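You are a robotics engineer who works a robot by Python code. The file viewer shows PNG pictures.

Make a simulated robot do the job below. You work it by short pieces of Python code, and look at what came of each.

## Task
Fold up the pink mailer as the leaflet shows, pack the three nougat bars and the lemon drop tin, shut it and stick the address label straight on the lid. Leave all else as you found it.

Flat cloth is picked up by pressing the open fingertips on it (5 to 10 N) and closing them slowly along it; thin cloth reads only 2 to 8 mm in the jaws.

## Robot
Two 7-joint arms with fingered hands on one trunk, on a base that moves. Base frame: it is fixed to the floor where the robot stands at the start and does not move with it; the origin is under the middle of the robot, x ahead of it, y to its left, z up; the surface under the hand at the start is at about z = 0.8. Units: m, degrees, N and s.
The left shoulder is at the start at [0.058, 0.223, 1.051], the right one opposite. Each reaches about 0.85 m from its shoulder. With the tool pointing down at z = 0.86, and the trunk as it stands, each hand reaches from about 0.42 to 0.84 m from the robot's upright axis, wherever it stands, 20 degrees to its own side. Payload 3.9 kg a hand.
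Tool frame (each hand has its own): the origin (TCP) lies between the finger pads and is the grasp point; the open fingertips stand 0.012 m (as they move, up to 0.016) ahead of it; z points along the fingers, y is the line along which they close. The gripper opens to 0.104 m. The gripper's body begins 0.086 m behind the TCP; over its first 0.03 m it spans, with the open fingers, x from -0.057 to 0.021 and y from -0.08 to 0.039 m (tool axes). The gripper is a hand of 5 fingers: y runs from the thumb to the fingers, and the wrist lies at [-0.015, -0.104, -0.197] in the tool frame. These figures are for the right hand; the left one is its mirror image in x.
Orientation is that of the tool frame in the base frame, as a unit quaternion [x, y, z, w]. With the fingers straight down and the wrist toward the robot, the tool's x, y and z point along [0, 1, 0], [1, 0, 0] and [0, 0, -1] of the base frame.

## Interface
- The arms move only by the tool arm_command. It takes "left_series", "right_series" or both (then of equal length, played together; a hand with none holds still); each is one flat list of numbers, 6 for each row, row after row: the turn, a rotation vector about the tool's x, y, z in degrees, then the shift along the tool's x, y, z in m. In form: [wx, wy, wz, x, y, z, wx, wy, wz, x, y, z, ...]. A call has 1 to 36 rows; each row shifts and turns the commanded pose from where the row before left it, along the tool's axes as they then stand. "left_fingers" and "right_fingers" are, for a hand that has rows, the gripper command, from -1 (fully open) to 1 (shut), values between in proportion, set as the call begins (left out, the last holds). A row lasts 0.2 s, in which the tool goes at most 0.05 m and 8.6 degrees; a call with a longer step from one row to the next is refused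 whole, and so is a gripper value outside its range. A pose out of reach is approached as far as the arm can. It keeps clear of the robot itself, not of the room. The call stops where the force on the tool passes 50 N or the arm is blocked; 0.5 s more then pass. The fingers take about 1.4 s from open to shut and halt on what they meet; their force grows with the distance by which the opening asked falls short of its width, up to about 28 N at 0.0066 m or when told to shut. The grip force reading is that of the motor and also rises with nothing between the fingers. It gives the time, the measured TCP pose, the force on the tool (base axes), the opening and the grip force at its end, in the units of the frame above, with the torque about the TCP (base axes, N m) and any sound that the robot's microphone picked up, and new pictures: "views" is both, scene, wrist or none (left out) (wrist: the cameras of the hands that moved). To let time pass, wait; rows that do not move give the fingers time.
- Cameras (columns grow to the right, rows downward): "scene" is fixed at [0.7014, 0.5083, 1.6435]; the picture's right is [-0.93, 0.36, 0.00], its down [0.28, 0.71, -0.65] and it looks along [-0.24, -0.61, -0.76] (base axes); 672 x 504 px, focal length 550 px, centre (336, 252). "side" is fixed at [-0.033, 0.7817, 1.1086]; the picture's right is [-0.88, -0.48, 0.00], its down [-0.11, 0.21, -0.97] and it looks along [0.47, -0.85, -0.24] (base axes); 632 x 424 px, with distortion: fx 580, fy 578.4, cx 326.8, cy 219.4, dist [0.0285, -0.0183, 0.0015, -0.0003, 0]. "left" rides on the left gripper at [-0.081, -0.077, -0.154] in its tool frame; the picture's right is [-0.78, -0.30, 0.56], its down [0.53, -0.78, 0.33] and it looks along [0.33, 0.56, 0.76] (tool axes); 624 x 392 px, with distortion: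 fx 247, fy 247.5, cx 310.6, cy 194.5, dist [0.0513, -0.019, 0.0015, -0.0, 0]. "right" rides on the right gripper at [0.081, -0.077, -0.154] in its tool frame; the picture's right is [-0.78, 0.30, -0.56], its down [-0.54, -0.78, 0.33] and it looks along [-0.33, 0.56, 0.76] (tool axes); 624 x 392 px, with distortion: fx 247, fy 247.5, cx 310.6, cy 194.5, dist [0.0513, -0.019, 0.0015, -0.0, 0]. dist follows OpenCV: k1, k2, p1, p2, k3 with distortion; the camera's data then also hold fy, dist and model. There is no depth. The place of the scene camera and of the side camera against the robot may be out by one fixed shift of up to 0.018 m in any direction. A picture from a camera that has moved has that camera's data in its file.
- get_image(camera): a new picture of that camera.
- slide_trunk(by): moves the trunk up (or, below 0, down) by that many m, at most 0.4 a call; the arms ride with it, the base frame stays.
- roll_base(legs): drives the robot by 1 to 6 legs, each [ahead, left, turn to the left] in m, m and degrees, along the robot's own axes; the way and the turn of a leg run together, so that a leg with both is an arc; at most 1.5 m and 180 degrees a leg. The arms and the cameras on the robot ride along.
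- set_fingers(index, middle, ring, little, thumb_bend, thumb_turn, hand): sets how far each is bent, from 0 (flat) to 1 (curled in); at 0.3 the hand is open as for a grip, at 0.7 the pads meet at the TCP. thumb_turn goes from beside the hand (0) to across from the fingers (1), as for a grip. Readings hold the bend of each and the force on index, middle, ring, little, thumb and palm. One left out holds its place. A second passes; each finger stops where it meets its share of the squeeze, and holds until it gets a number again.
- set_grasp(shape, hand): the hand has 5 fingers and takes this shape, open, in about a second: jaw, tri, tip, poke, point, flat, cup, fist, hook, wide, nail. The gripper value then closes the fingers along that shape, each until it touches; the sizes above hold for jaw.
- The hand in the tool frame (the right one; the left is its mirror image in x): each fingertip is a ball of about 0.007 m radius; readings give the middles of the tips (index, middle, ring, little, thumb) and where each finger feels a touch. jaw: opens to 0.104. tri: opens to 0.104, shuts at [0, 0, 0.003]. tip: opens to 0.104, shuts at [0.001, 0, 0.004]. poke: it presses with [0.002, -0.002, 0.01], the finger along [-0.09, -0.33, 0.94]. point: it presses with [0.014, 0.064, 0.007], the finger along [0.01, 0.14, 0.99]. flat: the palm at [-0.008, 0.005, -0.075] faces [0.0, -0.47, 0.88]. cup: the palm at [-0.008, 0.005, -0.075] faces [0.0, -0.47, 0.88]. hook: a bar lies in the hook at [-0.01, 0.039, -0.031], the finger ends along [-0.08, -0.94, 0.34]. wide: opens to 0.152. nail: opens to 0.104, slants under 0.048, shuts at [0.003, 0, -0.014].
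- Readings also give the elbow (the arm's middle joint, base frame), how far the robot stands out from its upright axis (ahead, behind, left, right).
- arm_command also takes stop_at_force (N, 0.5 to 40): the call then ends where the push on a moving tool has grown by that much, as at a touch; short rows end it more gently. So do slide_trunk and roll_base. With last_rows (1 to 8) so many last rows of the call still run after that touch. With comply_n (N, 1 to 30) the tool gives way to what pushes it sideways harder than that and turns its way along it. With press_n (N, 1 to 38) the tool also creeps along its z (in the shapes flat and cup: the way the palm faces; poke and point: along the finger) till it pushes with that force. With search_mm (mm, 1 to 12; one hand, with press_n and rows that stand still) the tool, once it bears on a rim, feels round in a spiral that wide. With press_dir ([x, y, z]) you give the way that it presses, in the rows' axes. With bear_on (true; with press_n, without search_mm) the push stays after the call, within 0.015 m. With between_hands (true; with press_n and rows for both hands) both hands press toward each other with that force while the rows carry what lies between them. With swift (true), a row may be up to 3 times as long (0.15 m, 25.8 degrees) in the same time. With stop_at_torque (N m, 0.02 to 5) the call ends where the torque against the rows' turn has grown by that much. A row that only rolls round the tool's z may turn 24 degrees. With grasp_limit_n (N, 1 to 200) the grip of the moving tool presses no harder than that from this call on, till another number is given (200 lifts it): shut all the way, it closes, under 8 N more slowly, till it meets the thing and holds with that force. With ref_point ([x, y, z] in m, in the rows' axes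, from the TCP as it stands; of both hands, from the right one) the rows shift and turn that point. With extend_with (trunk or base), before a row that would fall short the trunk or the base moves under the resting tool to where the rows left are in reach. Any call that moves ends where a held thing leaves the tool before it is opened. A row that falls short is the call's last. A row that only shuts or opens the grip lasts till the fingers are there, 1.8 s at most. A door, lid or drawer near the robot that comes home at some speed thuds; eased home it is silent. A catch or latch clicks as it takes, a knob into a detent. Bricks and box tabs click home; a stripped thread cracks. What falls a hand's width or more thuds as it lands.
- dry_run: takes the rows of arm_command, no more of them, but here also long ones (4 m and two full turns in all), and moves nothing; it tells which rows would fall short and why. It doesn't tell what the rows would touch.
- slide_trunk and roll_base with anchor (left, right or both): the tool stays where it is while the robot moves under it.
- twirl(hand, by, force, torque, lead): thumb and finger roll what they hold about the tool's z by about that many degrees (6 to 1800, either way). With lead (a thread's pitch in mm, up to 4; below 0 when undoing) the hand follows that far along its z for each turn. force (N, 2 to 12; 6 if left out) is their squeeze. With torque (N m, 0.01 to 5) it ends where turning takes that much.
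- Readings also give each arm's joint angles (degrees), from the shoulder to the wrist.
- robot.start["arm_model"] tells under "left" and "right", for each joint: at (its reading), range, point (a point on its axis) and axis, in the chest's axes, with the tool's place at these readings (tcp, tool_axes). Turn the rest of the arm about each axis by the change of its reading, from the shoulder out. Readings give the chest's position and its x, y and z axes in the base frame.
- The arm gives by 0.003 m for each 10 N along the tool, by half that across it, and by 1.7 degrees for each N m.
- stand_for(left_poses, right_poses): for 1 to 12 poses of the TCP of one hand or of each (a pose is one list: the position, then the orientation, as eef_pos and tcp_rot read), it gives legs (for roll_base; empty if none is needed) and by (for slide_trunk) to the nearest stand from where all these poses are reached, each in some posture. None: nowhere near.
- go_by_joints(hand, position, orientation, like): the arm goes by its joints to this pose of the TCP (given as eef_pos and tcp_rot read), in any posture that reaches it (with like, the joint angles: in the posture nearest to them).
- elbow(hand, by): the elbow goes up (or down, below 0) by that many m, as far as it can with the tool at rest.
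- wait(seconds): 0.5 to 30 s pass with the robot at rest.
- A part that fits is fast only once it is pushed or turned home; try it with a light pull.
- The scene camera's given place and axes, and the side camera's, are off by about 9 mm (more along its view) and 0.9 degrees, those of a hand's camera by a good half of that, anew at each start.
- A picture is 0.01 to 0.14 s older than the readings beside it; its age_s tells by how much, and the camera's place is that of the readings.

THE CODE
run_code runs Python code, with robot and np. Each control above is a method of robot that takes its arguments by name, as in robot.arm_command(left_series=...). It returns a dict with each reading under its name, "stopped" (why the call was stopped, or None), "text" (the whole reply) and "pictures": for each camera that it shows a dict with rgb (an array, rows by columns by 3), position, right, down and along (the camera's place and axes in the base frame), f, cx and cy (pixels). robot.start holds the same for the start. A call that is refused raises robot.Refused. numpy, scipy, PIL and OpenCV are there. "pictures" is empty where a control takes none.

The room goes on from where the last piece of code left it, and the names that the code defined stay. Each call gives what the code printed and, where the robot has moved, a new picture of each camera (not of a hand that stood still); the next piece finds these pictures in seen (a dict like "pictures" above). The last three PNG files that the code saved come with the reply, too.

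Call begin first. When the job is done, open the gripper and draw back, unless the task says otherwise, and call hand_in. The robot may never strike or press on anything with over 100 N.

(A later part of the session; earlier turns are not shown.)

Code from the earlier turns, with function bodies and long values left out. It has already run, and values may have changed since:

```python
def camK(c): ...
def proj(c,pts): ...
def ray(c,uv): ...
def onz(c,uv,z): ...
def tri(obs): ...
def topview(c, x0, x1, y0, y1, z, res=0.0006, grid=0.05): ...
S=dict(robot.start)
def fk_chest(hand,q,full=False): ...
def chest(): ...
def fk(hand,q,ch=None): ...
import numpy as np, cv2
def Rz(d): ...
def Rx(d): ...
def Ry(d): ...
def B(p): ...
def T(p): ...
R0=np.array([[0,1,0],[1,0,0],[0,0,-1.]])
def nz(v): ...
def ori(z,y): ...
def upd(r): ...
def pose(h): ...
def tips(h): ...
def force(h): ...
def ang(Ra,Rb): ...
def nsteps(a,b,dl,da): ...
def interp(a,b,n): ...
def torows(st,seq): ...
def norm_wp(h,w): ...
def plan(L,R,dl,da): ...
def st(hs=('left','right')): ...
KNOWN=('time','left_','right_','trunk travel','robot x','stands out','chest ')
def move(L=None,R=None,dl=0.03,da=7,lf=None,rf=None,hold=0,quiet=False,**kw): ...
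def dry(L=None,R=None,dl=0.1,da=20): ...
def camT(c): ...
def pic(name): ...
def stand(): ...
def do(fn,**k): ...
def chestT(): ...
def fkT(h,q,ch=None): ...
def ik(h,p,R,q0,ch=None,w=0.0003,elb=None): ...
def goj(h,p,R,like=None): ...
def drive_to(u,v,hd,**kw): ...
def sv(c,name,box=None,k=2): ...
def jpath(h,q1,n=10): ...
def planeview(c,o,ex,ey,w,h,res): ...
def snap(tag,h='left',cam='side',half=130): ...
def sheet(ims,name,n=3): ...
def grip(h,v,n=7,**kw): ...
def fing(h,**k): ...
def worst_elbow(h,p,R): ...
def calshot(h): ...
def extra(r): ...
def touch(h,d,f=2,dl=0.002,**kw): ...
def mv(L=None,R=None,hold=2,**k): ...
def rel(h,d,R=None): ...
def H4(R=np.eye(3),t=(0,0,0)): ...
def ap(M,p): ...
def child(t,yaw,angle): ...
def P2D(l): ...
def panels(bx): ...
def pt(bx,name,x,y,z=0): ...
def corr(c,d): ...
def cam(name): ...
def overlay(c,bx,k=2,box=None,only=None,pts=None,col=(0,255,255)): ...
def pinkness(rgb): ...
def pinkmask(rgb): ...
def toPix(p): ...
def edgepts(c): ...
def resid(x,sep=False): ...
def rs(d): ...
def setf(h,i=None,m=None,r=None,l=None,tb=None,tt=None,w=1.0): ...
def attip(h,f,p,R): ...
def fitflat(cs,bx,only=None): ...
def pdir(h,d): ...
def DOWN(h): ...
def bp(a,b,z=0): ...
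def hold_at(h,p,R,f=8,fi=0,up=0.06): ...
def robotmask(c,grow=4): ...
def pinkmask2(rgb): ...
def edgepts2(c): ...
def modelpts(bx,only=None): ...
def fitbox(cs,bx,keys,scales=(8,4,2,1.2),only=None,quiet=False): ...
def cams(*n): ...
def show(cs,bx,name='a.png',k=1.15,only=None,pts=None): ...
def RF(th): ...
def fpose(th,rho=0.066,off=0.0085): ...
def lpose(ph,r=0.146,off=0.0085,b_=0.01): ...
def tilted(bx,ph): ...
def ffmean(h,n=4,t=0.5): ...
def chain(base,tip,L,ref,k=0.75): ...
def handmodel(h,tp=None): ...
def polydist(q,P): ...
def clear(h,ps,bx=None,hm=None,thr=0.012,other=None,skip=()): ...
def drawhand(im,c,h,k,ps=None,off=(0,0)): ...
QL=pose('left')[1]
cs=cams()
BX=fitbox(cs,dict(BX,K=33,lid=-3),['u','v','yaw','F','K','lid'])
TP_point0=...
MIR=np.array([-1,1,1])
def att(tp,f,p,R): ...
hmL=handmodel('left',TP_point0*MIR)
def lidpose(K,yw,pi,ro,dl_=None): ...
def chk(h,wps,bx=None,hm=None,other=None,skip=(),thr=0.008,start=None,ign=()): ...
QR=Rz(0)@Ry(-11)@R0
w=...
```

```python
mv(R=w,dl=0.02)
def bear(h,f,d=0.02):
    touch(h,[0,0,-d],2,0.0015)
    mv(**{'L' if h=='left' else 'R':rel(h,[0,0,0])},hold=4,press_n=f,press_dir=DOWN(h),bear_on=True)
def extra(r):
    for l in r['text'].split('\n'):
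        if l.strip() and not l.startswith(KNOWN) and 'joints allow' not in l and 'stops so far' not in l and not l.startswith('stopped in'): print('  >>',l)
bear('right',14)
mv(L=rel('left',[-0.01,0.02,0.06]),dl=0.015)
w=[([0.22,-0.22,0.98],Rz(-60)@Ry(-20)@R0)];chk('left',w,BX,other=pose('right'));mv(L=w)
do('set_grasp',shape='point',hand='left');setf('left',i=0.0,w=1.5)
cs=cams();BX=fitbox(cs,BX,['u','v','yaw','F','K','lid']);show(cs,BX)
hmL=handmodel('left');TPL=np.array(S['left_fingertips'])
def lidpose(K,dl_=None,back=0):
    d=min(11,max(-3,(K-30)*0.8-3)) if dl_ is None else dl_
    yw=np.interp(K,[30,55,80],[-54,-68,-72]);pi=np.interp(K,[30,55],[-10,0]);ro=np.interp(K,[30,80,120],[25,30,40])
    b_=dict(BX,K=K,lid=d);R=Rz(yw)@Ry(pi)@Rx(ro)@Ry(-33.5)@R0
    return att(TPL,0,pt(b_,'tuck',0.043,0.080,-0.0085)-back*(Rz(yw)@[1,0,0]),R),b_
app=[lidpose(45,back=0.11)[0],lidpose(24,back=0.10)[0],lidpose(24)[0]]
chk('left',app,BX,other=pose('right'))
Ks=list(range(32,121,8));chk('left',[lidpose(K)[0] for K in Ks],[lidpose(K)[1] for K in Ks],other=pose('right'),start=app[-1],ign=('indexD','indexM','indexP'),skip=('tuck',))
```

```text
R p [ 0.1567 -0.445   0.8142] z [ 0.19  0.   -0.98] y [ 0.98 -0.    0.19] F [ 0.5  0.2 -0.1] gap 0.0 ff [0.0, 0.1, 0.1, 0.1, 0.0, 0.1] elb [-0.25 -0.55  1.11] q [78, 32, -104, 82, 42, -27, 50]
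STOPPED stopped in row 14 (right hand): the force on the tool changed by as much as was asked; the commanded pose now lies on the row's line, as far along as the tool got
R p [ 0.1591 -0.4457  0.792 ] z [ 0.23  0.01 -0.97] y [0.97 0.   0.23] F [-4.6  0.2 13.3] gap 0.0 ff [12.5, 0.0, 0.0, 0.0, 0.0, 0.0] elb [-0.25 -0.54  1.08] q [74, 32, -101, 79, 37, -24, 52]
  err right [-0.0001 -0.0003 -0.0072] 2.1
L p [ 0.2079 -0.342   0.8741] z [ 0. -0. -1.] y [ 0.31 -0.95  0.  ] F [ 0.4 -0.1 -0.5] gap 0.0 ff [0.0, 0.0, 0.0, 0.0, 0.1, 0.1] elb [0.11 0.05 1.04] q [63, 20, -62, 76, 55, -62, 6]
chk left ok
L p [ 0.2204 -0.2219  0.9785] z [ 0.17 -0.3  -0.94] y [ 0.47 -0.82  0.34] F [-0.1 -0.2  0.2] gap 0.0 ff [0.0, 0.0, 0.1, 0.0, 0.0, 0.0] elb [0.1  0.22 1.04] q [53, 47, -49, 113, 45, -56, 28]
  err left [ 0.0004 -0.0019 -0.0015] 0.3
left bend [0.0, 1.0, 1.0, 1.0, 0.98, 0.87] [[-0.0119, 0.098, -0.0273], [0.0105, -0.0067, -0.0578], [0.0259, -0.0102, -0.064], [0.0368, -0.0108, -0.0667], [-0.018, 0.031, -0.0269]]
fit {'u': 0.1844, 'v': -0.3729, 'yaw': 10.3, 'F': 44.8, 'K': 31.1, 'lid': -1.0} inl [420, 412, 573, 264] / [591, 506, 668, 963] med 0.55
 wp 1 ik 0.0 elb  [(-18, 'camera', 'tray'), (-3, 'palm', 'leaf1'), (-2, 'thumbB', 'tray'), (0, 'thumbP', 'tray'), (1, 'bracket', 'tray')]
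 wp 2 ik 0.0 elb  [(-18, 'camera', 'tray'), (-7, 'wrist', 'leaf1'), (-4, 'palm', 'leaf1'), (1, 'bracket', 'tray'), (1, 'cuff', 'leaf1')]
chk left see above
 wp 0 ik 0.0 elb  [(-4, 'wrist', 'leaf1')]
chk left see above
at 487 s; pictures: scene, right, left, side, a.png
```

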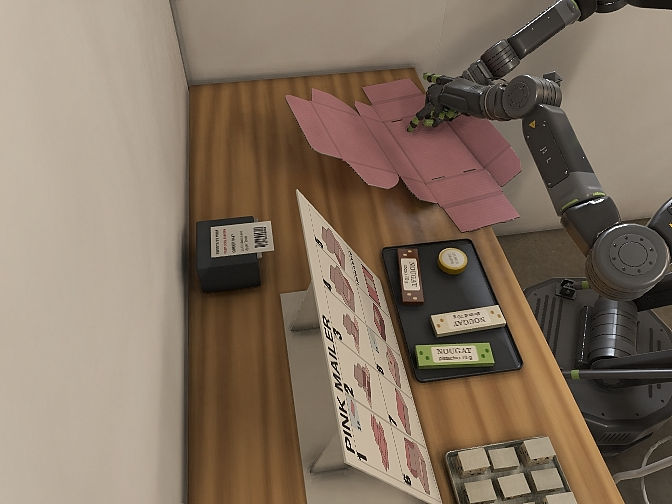

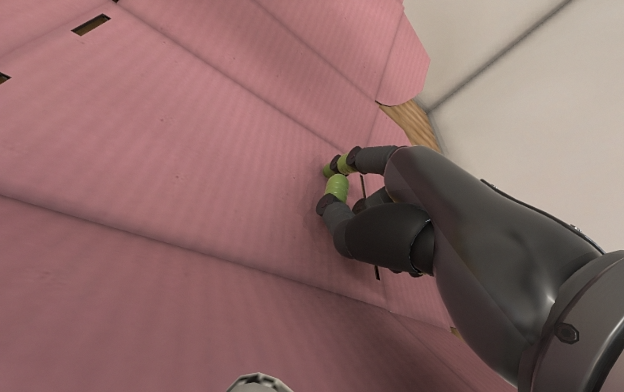

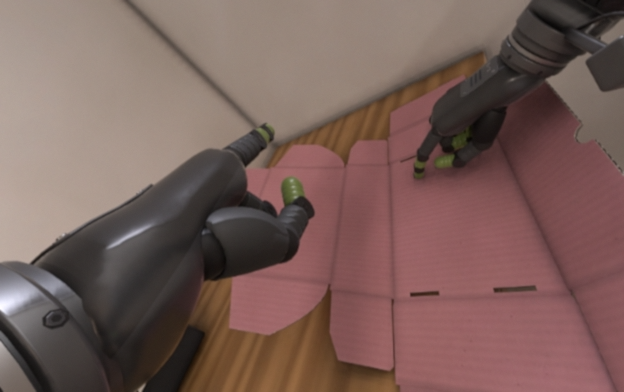

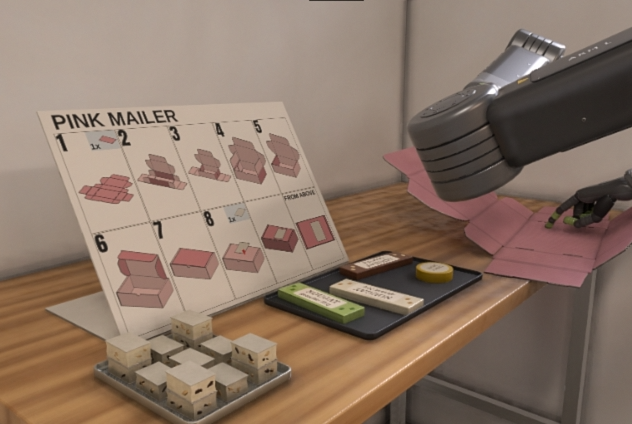

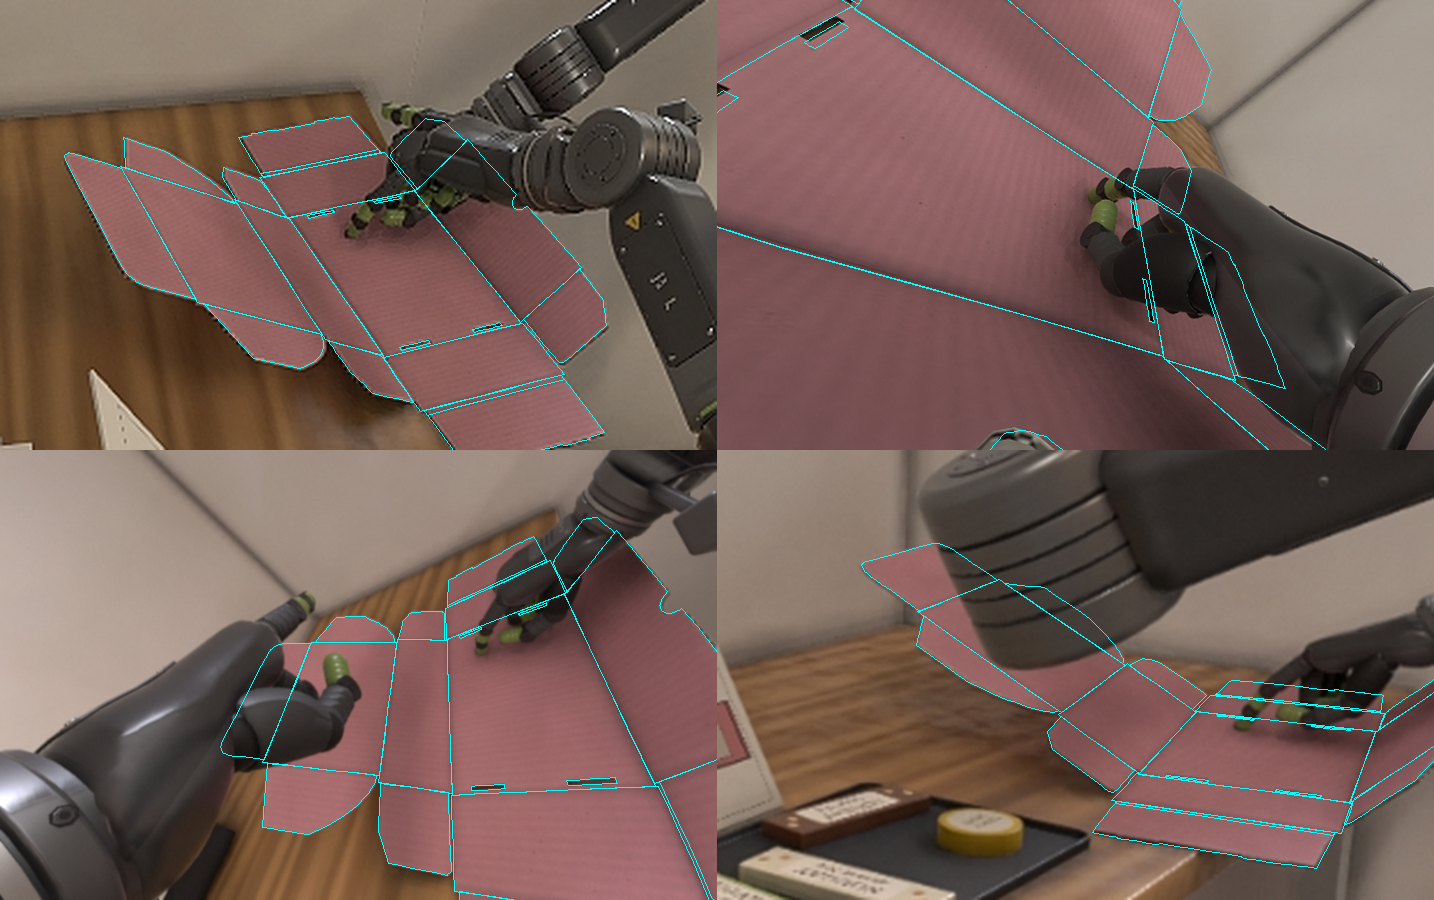

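```python
def lp(K,yw,pi,ro,side=0,d=-1,s=0.045,b0=0.082):
    b_=dict(BX,K=K,lid=d);R=Rz(yw)@Ry(pi)@Rx(ro)@Ry(-33.5)@R0
    return att(TPL,0,pt(b_,'tuck',s,b0+side,-0.0085),R)
for yw in(-45,-52,-58):
  for pi in(0,8,15):
    for ro in(0,15):
        ps=lp(25,yw,pi,ro);p2=lp(25,yw,pi,ro,side=0.04);q,e,ea,pts=ik('left',*ps,S['left_joint angles'])
        print(yw,pi,ro,round(e,3),clear('left',ps,BX,hmL,thr=0.02)[:4],clear('left',p2,BX,hmL,thr=0.02)[:2])
```

```text
-45 0 0 0.0 [(4, 'palm', 'wL'), (13, 'thumbB', 'wL'), (16, 'indexP', 'wL'), (18, 'indexM', 'tuck')] [(13, 'cuff', 'leaf1'), (20, 'wrist', 'leaf1')]
-45 0 15 0.0 [(5, 'palm', 'wL'), (16, 'thumbB', 'wL'), (17, 'indexP', 'wL'), (18, 'indexM', 'tuck')] [(19, 'cuff', 'leaf1')]
-45 8 0 0.0 [(2, 'thumbB', 'wL'), (12, 'palm', 'wL'), (14, 'indexM', 'tuck'), (14, 'indexP', 'tuck')] []
-45 8 15 0.0 [(8, 'thumbB', 'wL'), (13, 'indexM', 'tuck'), (13, 'indexP', 'tuck'), (14, 'palm', 'wL')] []
-45 15 0 0.0 [(-4, 'thumbB', 'wL'), (3, 'thumbP', 'wL'), (10, 'indexM', 'tuck'), (10, 'indexP', 'tuck')] []
-45 15 15 0.0 [(6, 'thumbB', 'wL'), (9, 'indexM', 'tuck'), (9, 'indexP', 'tuck'), (11, 'thumbP', 'wL')] []
-52 0 0 0.0 [(-9, 'wrist', 'leaf1'), (11, 'cuff', 'leaf1'), (20, 'palm', 'wL')] [(-14, 'cuff', 'leaf1'), (-6, 'wrist', 'leaf1')]
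-52 0 15 0.0 [(1, 'wrist', 'leaf1'), (16, 'cuff', 'leaf1'), (20, 'indexM', 'tuck')] [(-8, 'cuff', 'leaf1'), (3, 'wrist', 'leaf1')]
-52 8 0 0.0 [(12, 'wrist', 'leaf1'), (16, 'thumbB', 'wL'), (17, 'indexM', 'tuck'), (17, 'indexP', 'tuck')] [(2, 'cuff', 'leaf1'), (12, 'wrist', 'leaf1')]
-52 8 15 0.0 [(16, 'indexM', 'tuck'), (17, 'indexP', 'tuck')] [(10, 'cuff', 'leaf1')]
-52 15 0 0.0 [(11, 'thumbB', 'wL'), (13, 'indexM', 'tuck'), (13, 'indexP', 'tuck'), (14, 'thumbP', 'wL')] []
-52 15 15 0.0 [(12, 'indexM', 'tuck'), (13, 'indexP', 'tuck'), (19, 'indexD', 'tuck')] []
-58 0 0 0.0 [(-32, 'wrist', 'leaf1'), (-3, 'cuff', 'leaf1')] [(-35, 'cuff', 'leaf1'), (-27, 'wrist', 'leaf1')]
-58 0 15 0.0 [(-22, 'wrist', 'leaf1'), (1, 'cuff', 'leaf1')] [(-28, 'cuff', 'leaf1'), (-18, 'wrist', 'leaf1')]
-58 8 0 0.0 [(-1, 'wrist', 'leaf1'), (13, 'cuff', 'leaf1'), (18, 'wrist', 'leaf2'), (19, 'indexM', 'tuck')] [(-6, 'cuff', 'leaf1'), (0, 'wrist', 'leaf1')]
-58 8 15 0.0 [(8, 'wrist', 'leaf1'), (18, 'indexM', 'tuck'), (19, 'indexP', 'tuck'), (20, 'cuff', 'leaf1')] [(1, 'cuff', 'leaf1'), (8, 'wrist', 'leaf1')]
-58 15 0 0.0 [(14, 'wrist', 'leaf2'), (15, 'indexM', 'tuck'), (16, 'indexP', 'tuck')] [(17, 'cuff', 'leaf1'), (17, 'cuff', 'leaf2')]
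-58 15 15 0.0 [(14, 'indexM', 'tuck'), (15, 'indexP', 'tuck'), (20, 'indexD', 'tuck')] [(20, 'cuff', 'leaf2')]
at 487 s; pictures: none, as the robot has not moved
```

```python
def lidpose(K,dl_=None,side=0):
    d=min(11,max(-1,(K-30)*0.7-1)) if dl_ is None else dl_
    yw=np.interp(K,[30,60,80],[-52,-68,-72]);pi=np.interp(K,[30,60],[15,0]);ro=np.interp(K,[30,80,120],[15,30,40])
    return lp(K,yw,pi,ro,side=side,d=d,s=0.043,b0=0.08),dict(BX,K=K,lid=d)
p1=lidpose(25,side=0.045)[0]
app=[(p1[0]+[-0.03,0,0.09],p1[1]),p1,lidpose(25)[0]]
chk('left',app,BX,other=pose('right'),thr=0.006)
Ks=list(range(32,121,8));chk('left',[lidpose(K)[0] for K in Ks],[lidpose(K)[1] for K in Ks],other=pose('right'),start=app[-1],ign=('indexD','indexM','indexP'),skip=('tuck',),thr=0.004)
```

```text
chk left ok
chk left ok
at 487 s; pictures: none, as the robot has not moved
```

```python
mv(L=app[:2],dl=0.02);mv(L=app[2],dl=0.01)
for K in(35,45,55,65):
    mv(L=[lidpose(K-5)[0],lidpose(K)[0]],dl=0.01,quiet=True);print(K,force('left').round(1),S['left_finger forces'],force('right').round(1))
cs=cams();b=fitbox(cs,lidpose(65)[1],['u','v','yaw','K','lid','tuck'],scales=(15,8,3,1.5));show(cs,b)
```

```text
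L p [ 0.459  -0.1056  0.8516] z [ 0.36 -0.13 -0.92] y [ 0.47 -0.83  0.3 ] F [-0.3 -0.3  0.2] gap 0.0532 ff [0.0, 0.0, 0.0, 0.1, 0.0, 0.1] elb [0.11 0.19 1.04] q [55, 44, -52, 61, 72, -30, -29]
  err left [ 0.      0.001  -0.0026] 0.6
L p [ 0.4675 -0.1502  0.8547] z [ 0.37 -0.13 -0.92] y [ 0.47 -0.83  0.3 ] F [-0.5  0.6 -0.6] gap 0.0532 ff [0.0, 0.0, 0.1, 0.1, 0.1, 0.0] elb [0.12 0.15 1.04] q [59, 36, -53, 54, 68, -30, -28]
35 [0.6 0.1 0.1] [0.3, 0.1, 0.0, 0.0, 0.0, 0.1] [-1.8 -1.1 13.8]
45 [ 0.3  0.2 -0.5] [0.8, 0.0, 0.0, 0.0, 0.0, 0.0] [-2.7  0.2 13.2]
55 [-0.3  0.  -0.7] [0.7, 0.1, 0.0, 0.1, 0.1, 0.0] [-3.7 -0.3 13.9]
65 [ 0.6 -0.1  0.2] [0.7, 0.1, 0.0, 0.0, 0.0, 0.0] [-1.8 -0.8 14.2]
fit {'u': 0.1842, 'v': -0.3728, 'yaw': 10.2, 'K': 69.7, 'lid': 7.4, 'tuck': 1.7} inl [289, 473, 563, 209] / [475, 655, 736, 912] med 0.83
at 502 s; pictures: scene, left, side, a.png
```

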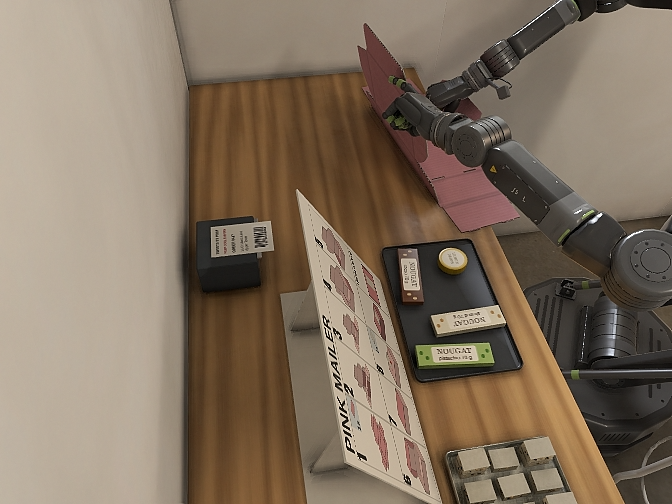

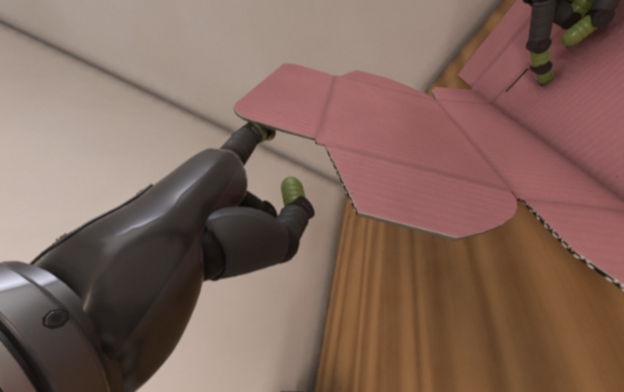

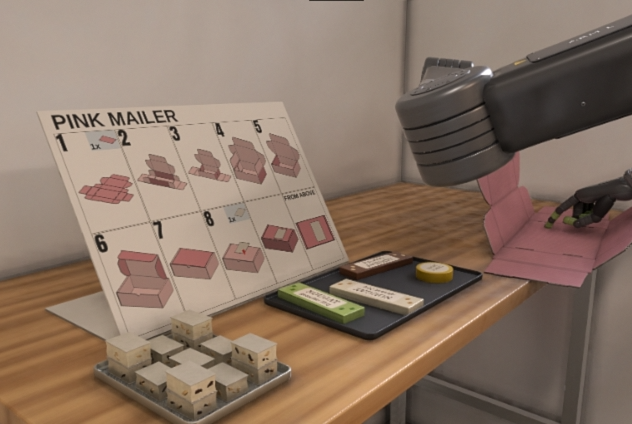

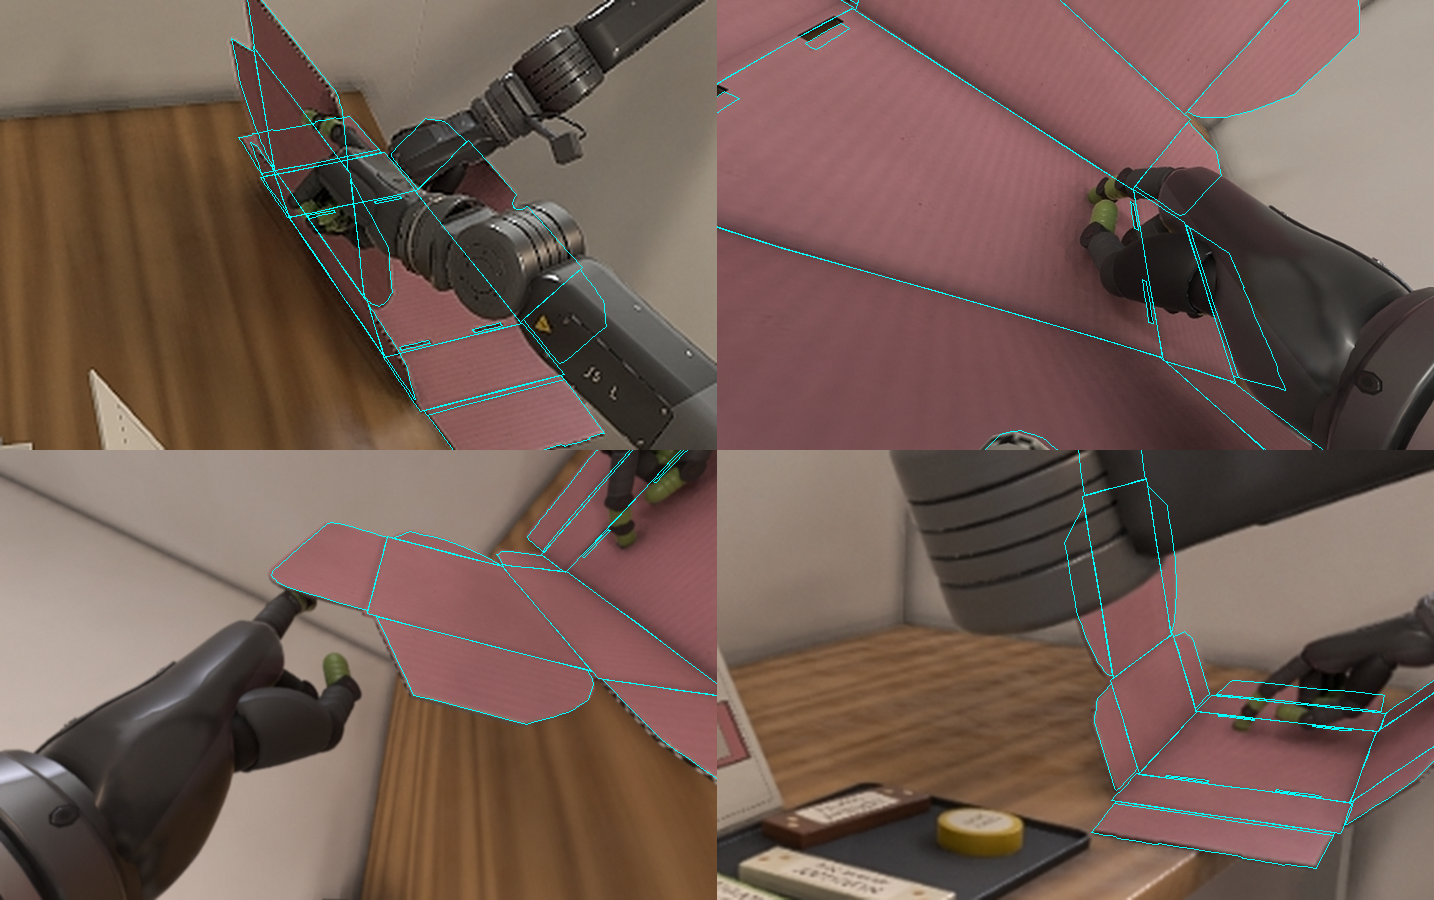

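```python
mv(L=[lidpose(K)[0] for K in range(70,103,4)],dl=0.012);print(S['left_finger forces'],force('right').round(1))
do('wait',seconds=4)
cs=cams();b=fitbox(cs,dict(BX,K=107,lid=7),['u','v','yaw','K','lid','tuck'],scales=(15,8,3,1.5));show(cs,b,'a.png')
mv(L=[lidpose(K)[0] for K in range(98,69,-4)],dl=0.012);do('wait',seconds=5);print(S['left_finger forces'])
cs=cams();b=fitbox(cs,dict(BX,K=88,lid=0),['u','v','yaw','K','lid','tuck'],scales=(20,10,4,1.5));show(cs,b,'b.png')
```

```text
L p [ 0.1943 -0.2154  1.0026] z [ 0.63 -0.38 -0.68] y [-0.05 -0.89  0.45] F [ 0.2 -0.6 -0.6] gap 0.0583 ff [0.7, 0.1, 0.0, 0.1, 0.0, 0.0] elb [0.07 0.24 1.  ] q [38, 48, -42, 126, 23, -46, 3]
[0.7, 0.1, 0.0, 0.1, 0.0, 0.0] [-1.9  0.  14.3]
fit {'u': 0.1835, 'v': -0.3727, 'yaw': 10.3, 'K': 106.3, 'lid': 4.4, 'tuck': 2.8} inl [363, 621, 743, 121] / [534, 920, 984, 755] med 0.85
L p [ 0.3329 -0.1903  1.0053] z [ 0.55 -0.39 -0.74] y [ 0.04 -0.87  0.49] F [-0.2  0.2 -0.2] gap 0.0519 ff [0.1, 0.0, 0.0, 0.1, 0.0, 0.0] elb [0.1  0.25 1.06] q [52, 53, -48, 100, 57, -28, -17]
  err left [0.002  0.0001 0.0035] 0.6
[0.2, 0.1, 0.0, 0.1, 0.0, 0.1]
fit {'u': 0.1836, 'v': -0.3729, 'yaw': 10.3, 'K': 78.9, 'lid': -0.3, 'tuck': 1.5} inl [300, 504, 563, 204] / [476, 715, 724, 874] med 0.76
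at 520 s; pictures: scene, left, side, a.png, b.png
```

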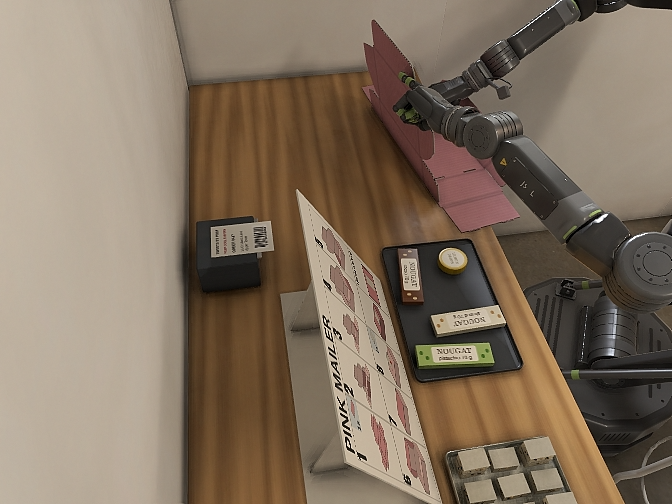

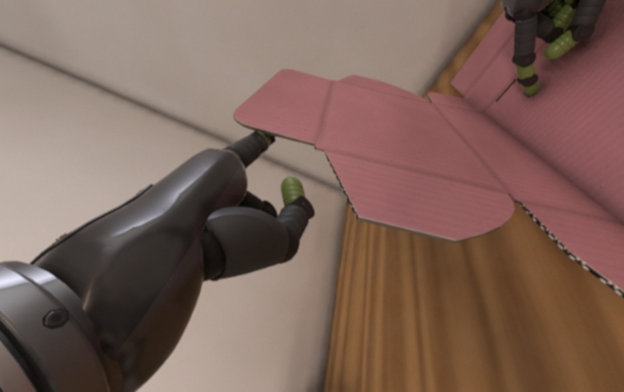

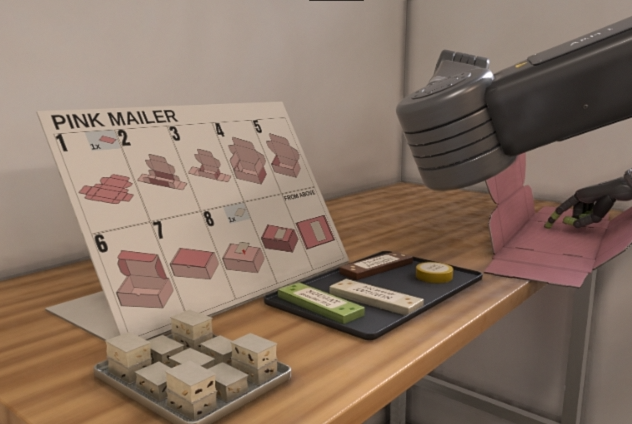

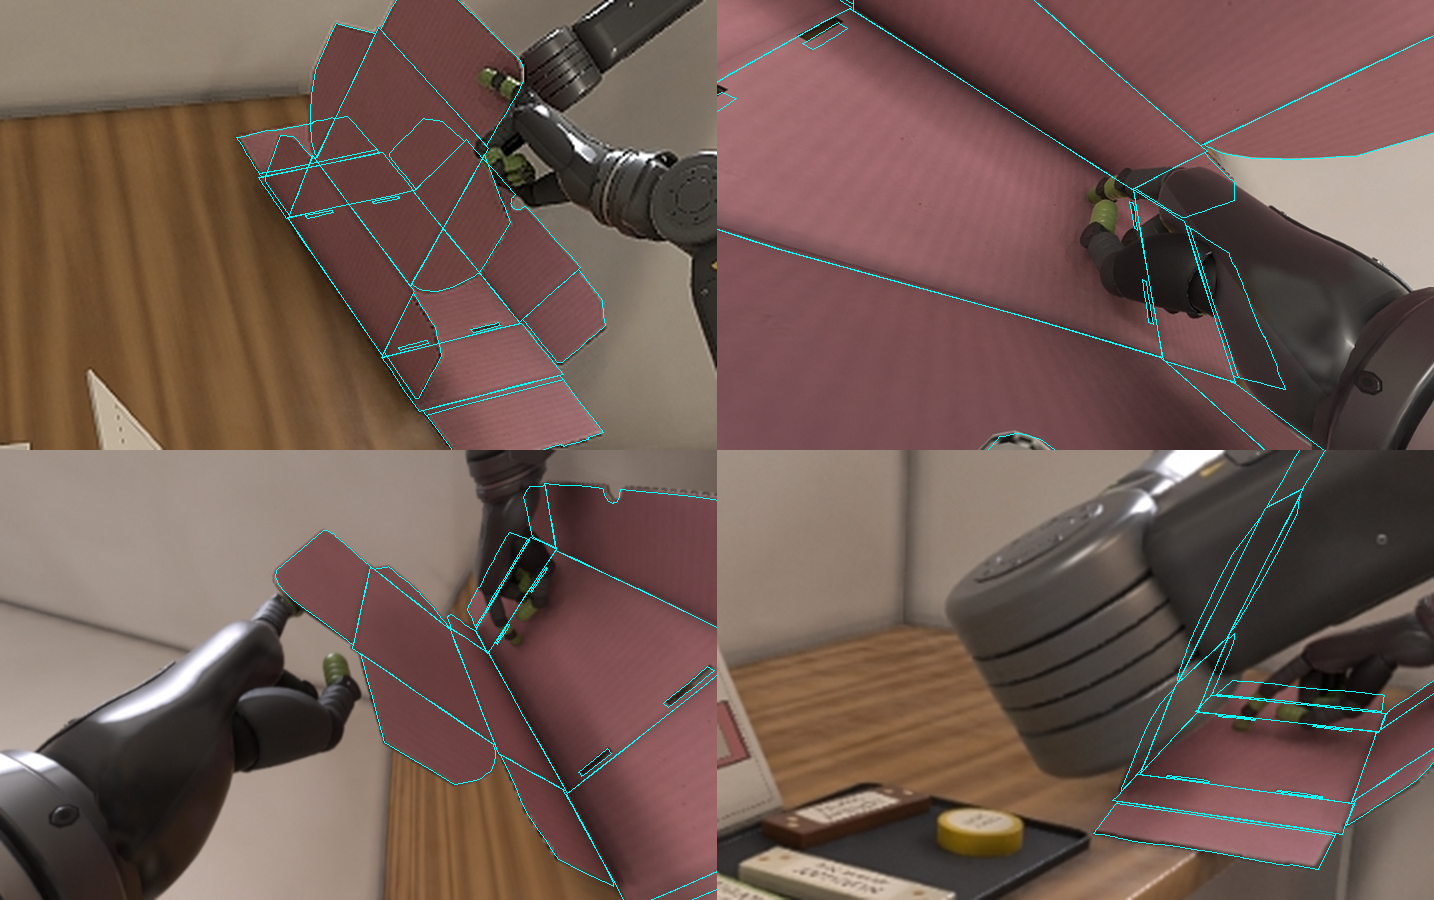

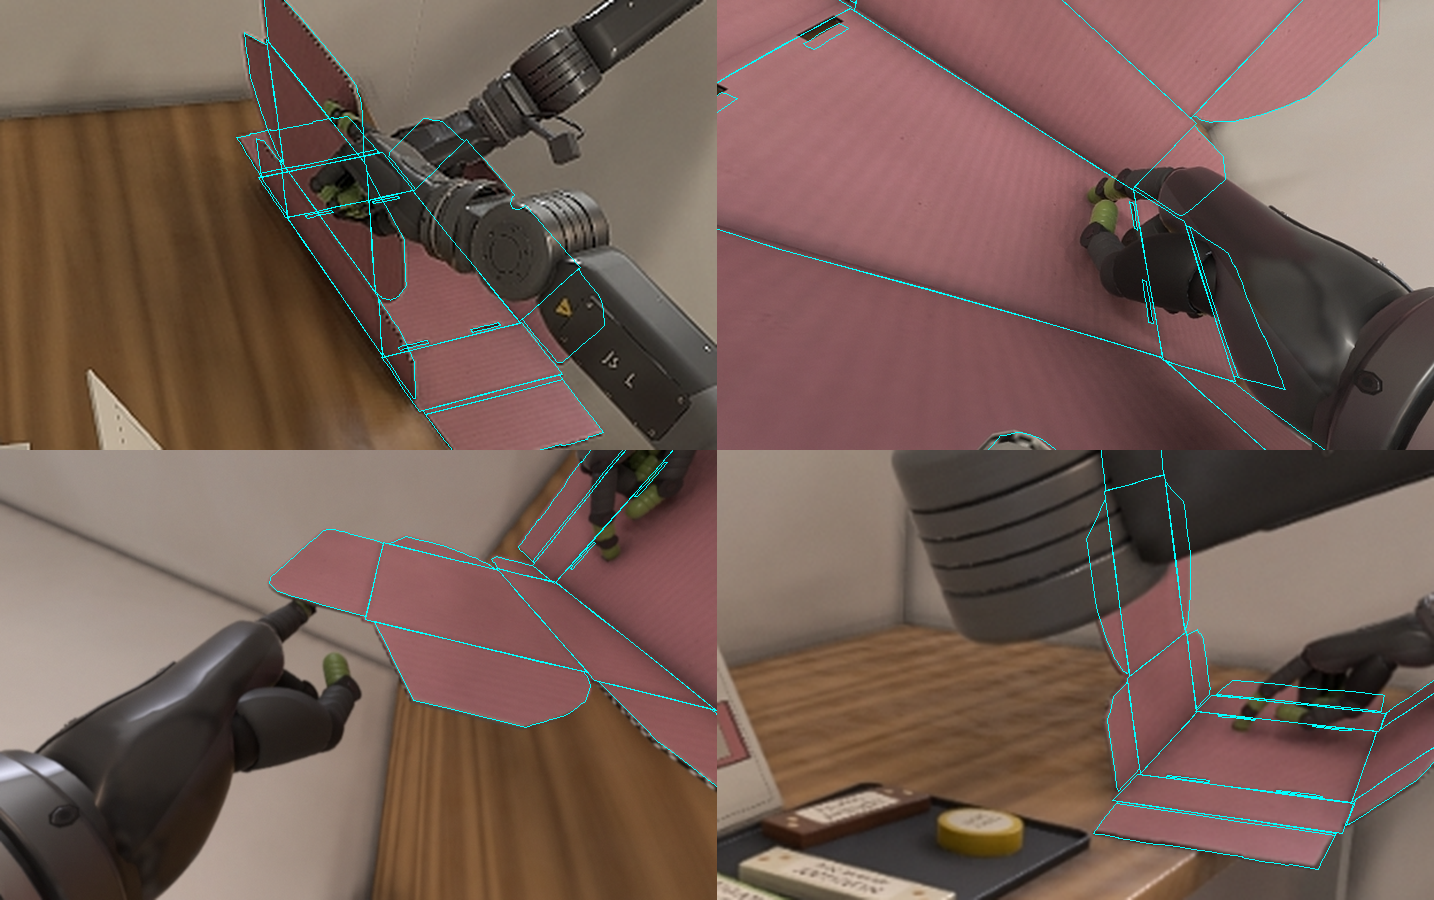

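```python
mv(L=[lidpose(K)[0] for K in(66,62,58)],dl=0.012);do('wait',seconds=5);print(S['left_finger forces'])
cs=cams();b=fitbox(cs,dict(BX,K=76,lid=0),['u','v','yaw','K','lid','tuck'],scales=(20,10,4,1.5))
for K in(120,125,130,135,140): print(K,clear('right',pose('right'),dict(BX,K=K,lid=5),thr=0.02,skip=('table','base')))
Ks=list(range(104,137,8));chk('left',[lidpose(K)[0] for K in Ks],[dict(BX,K=K+4,lid=5) for K in Ks],other=pose('right'),start=lidpose(100)[0],ign=('indexD','indexM','indexP'),skip=('tuck',),thr=0.008)
```

```text
L p [ 0.3756 -0.1793  0.9809] z [ 0.52 -0.37 -0.77] y [ 0.13 -0.86  0.49] F [-0.   0.1 -0.1] gap 0.0519 ff [0.0, 0.0, 0.0, 0.0, 0.1, 0.0] elb [0.1  0.24 1.06] q [54, 52, -51, 89, 66, -26, -24]
[0.1, 0.0, 0.1, 0.0, 0.1, 0.0]
fit {'u': 0.1845, 'v': -0.3734, 'yaw': 10.3, 'K': 77.1, 'lid': -0.2, 'tuck': 0.9} inl [360, 484, 550, 203] / [539, 671, 604, 861] med 0.67
120 [(17, 'cuff', 'F')]
125 [(17, 'cuff', 'F')]
130 [(13, 'indexP', 'lid'), (14, 'indexM', 'lid'), (14, 'indexP', 'K'), (15, 'indexM', 'K'), (17, 'cuff', 'F'), (18, 'indexD', 'K')]
135 [(-5, 'wrist', 'tuck'), (6, 'indexP', 'lid'), (7, 'indexM', 'lid'), (7, 'indexP', 'K'), (8, 'indexM', 'K'), (11, 'cuff', 'tuck'), (11, 'palm', 'lid')]
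140 [(-31, 'wrist', 'tuck'), (-12, 'cuff', 'tuck'), (-5, 'cuff', 'lid'), (-4, 'camera', 'tuck'), (-2, 'indexP', 'lid'), (-1, 'indexM', 'lid'), (-1, 'palm', 'lid')]
chk left ok
at 527 s; pictures: scene, right, left, side
```

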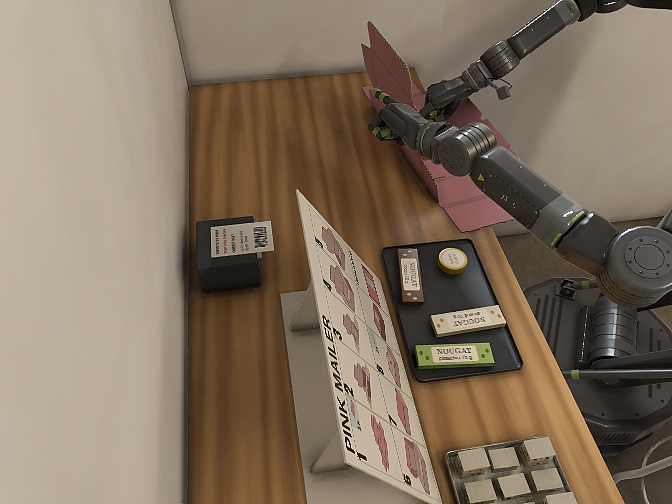

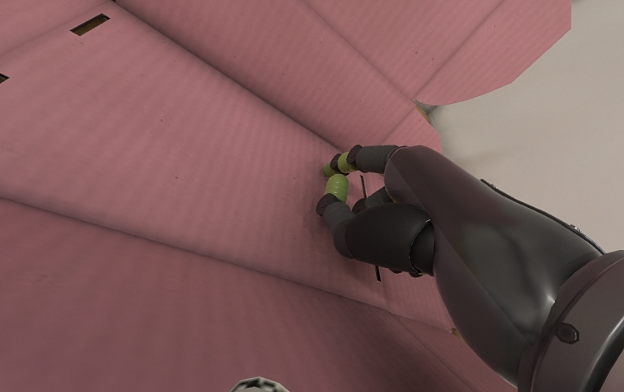

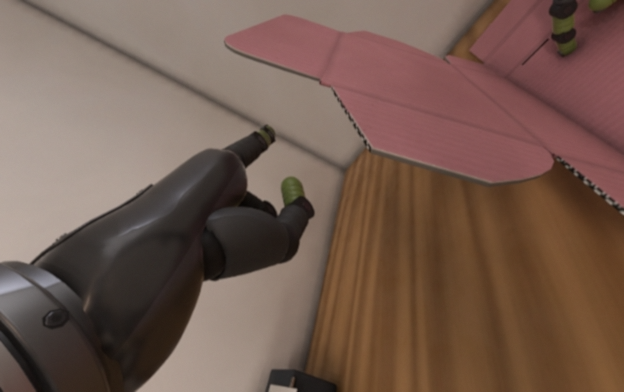

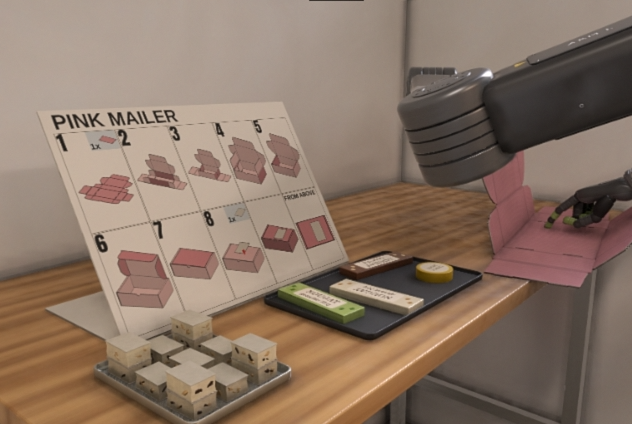

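```python
mv(L=[lidpose(K)[0] for K in range(63,120,4)],dl=0.015);print(S['left_finger forces'],force('right').round(1))
for i in range(3): print(ffmean('left',4,0.8))
cs=cams();b=fitbox(cs,dict(BX,K=123,lid=5),['u','v','yaw','K','lid','tuck'],scales=(15,8,3,1.5))
mv(L=[lidpose(K)[0] for K in range(115,70,-4)],dl=0.012);do('wait',seconds=10);print(S['left_finger forces'])
cs=cams();b=fitbox(cs,dict(BX,K=90,lid=0),['u','v','yaw','K','lid','tuck'],scales=(20,10,4,1.5));show(cs,b,'b.png')
```

```text
L p [ 0.1272 -0.2278  0.9711] z [ 0.68 -0.36 -0.65] y [-0.08 -0.9   0.42] F [ 0.3 -0.3 -0.1] gap 0.0573 ff [0.7, 0.0, 0.1, 0.0, 0.0, 0.0] elb [0.04 0.22 0.96] q [30, 41, -48, 134, 3, -54, 6]
[0.7, 0.0, 0.1, 0.0, 0.0, 0.0] [ 1.3  0.  13.7]
[0.6  0.02 0.02 0.   0.05 0.05]
[0.4  0.05 0.02 0.   0.02 0.02]
[0.4  0.05 0.02 0.05 0.02 0.  ]
fit {'u': 0.185, 'v': -0.373, 'yaw': 10.0, 'K': 122.5, 'lid': 4.9, 'tuck': 1.0} inl [362, 535, 951, 14] / [588, 925, 1143, 644] med 1.06
L p [ 0.3271 -0.1905  1.0045] z [ 0.55 -0.39 -0.74] y [ 0.04 -0.87  0.49] F [-0.6 -0.3  0. ] gap 0.0504 ff [0.1, 0.1, 0.0, 0.0, 0.0, 0.1] elb [0.1  0.25 1.06] q [52, 54, -49, 101, 56, -28, -15]
[0.1, 0.0, 0.0, 0.0, 0.1, 0.0]
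fit {'u': 0.1838, 'v': -0.3739, 'yaw': 10.5, 'K': 98.8, 'lid': 3.7, 'tuck': -3.1} inl [309, 470, 298, 230] / [486, 701, 385, 892] med 0.63
at 563 s; pictures: scene, right, left, side, b.png
```

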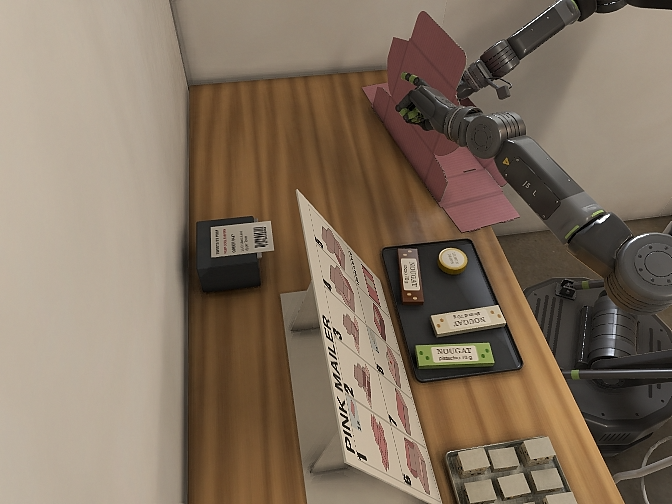

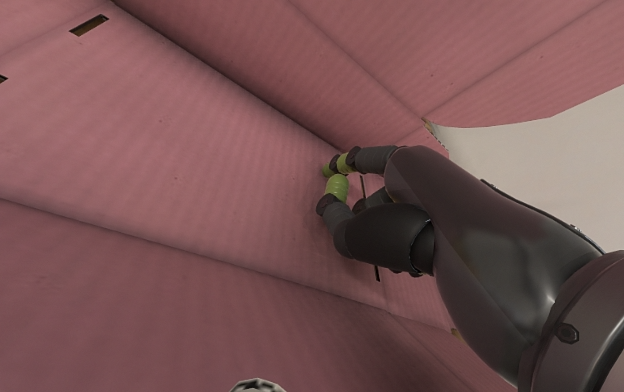

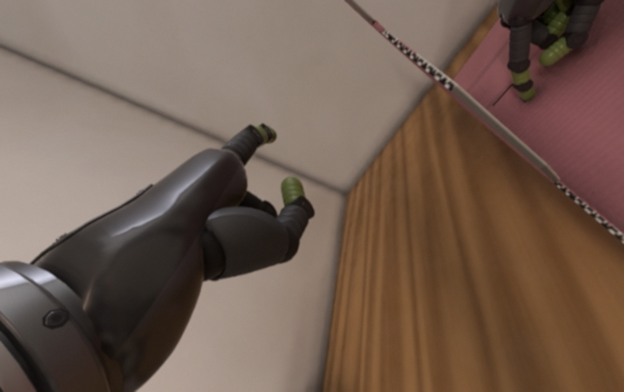

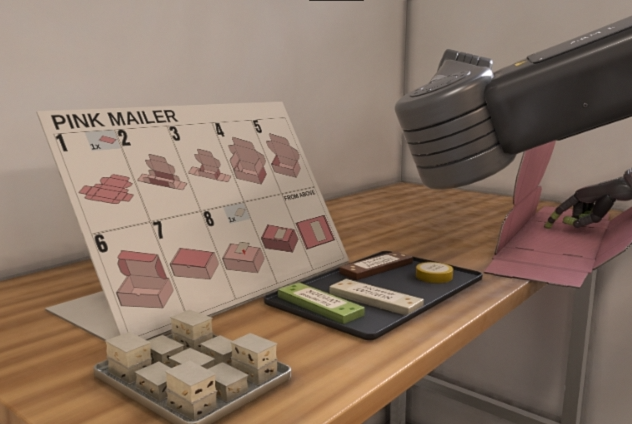

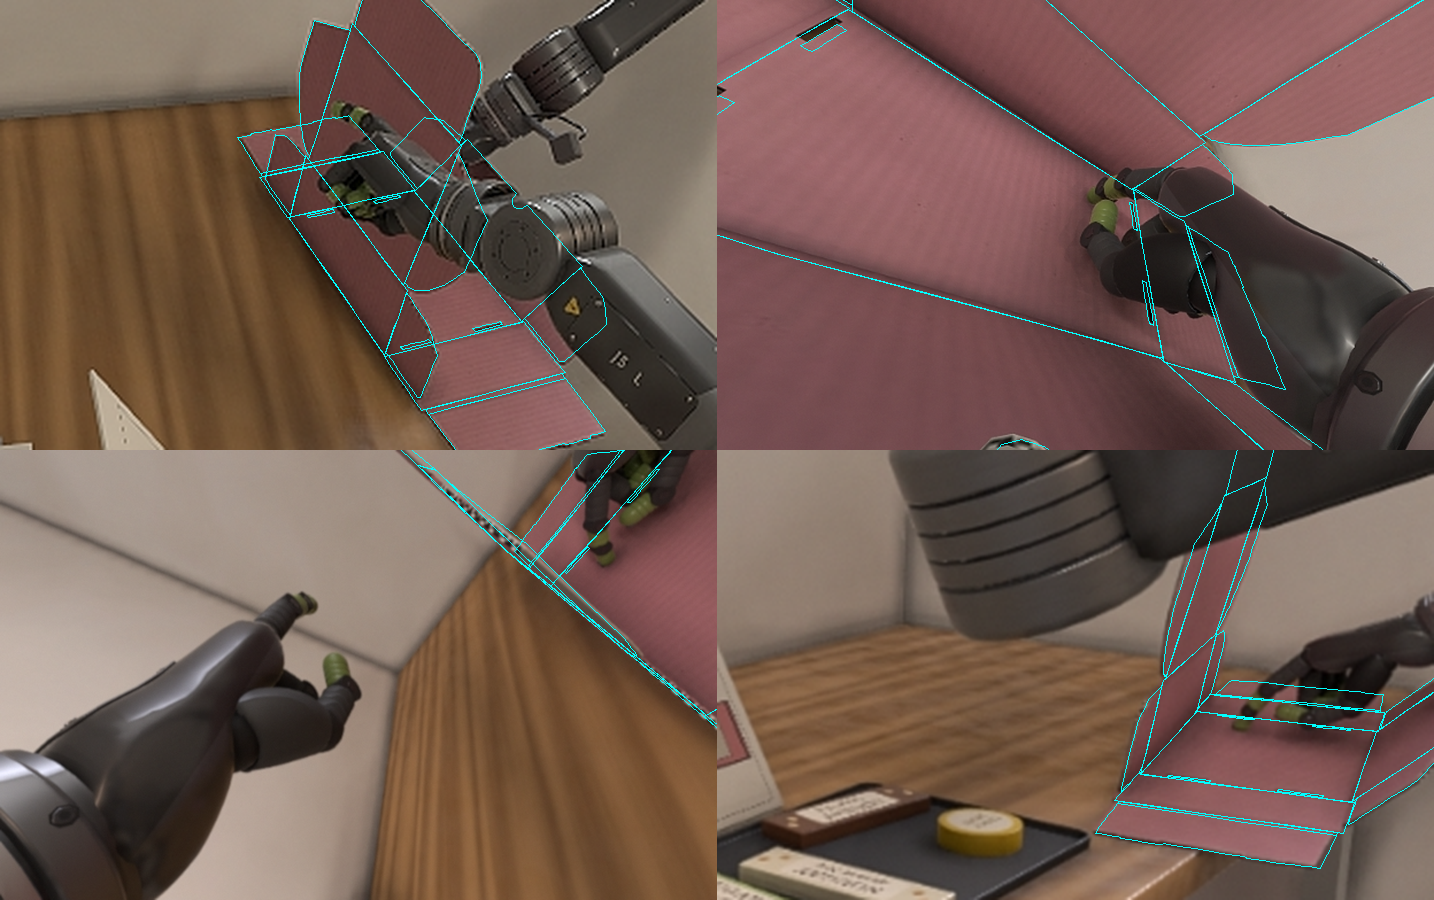

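```python
mv(L=lidpose(80,side=0.06)[0],dl=0.015)
do('wait',seconds=25)
cs=cams();b=fitbox(cs,b,['u','v','yaw','K','lid','tuck','F']);BX=b;show(cs,b)
```

```text
L p [ 0.2799 -0.1395  1.0122] z [ 0.57 -0.4  -0.72] y [-0.   -0.88  0.48] F [0.8 0.9 0.5] gap 0.0504 ff [0.0, 0.1, 0.0, 0.0, 0.0, 0.0] elb [0.06 0.31 1.08] q [44, 66, -45, 115, 52, -26, -9]
fit {'u': 0.1831, 'v': -0.3736, 'yaw': 10.5, 'K': 99.9, 'lid': 1.3, 'tuck': 0.8, 'F': 46.0} inl [313, 463, 511, 257] / [483, 688, 552, 920] med 0.69
at 590 s; pictures: scene, right, left, side, a.png
```

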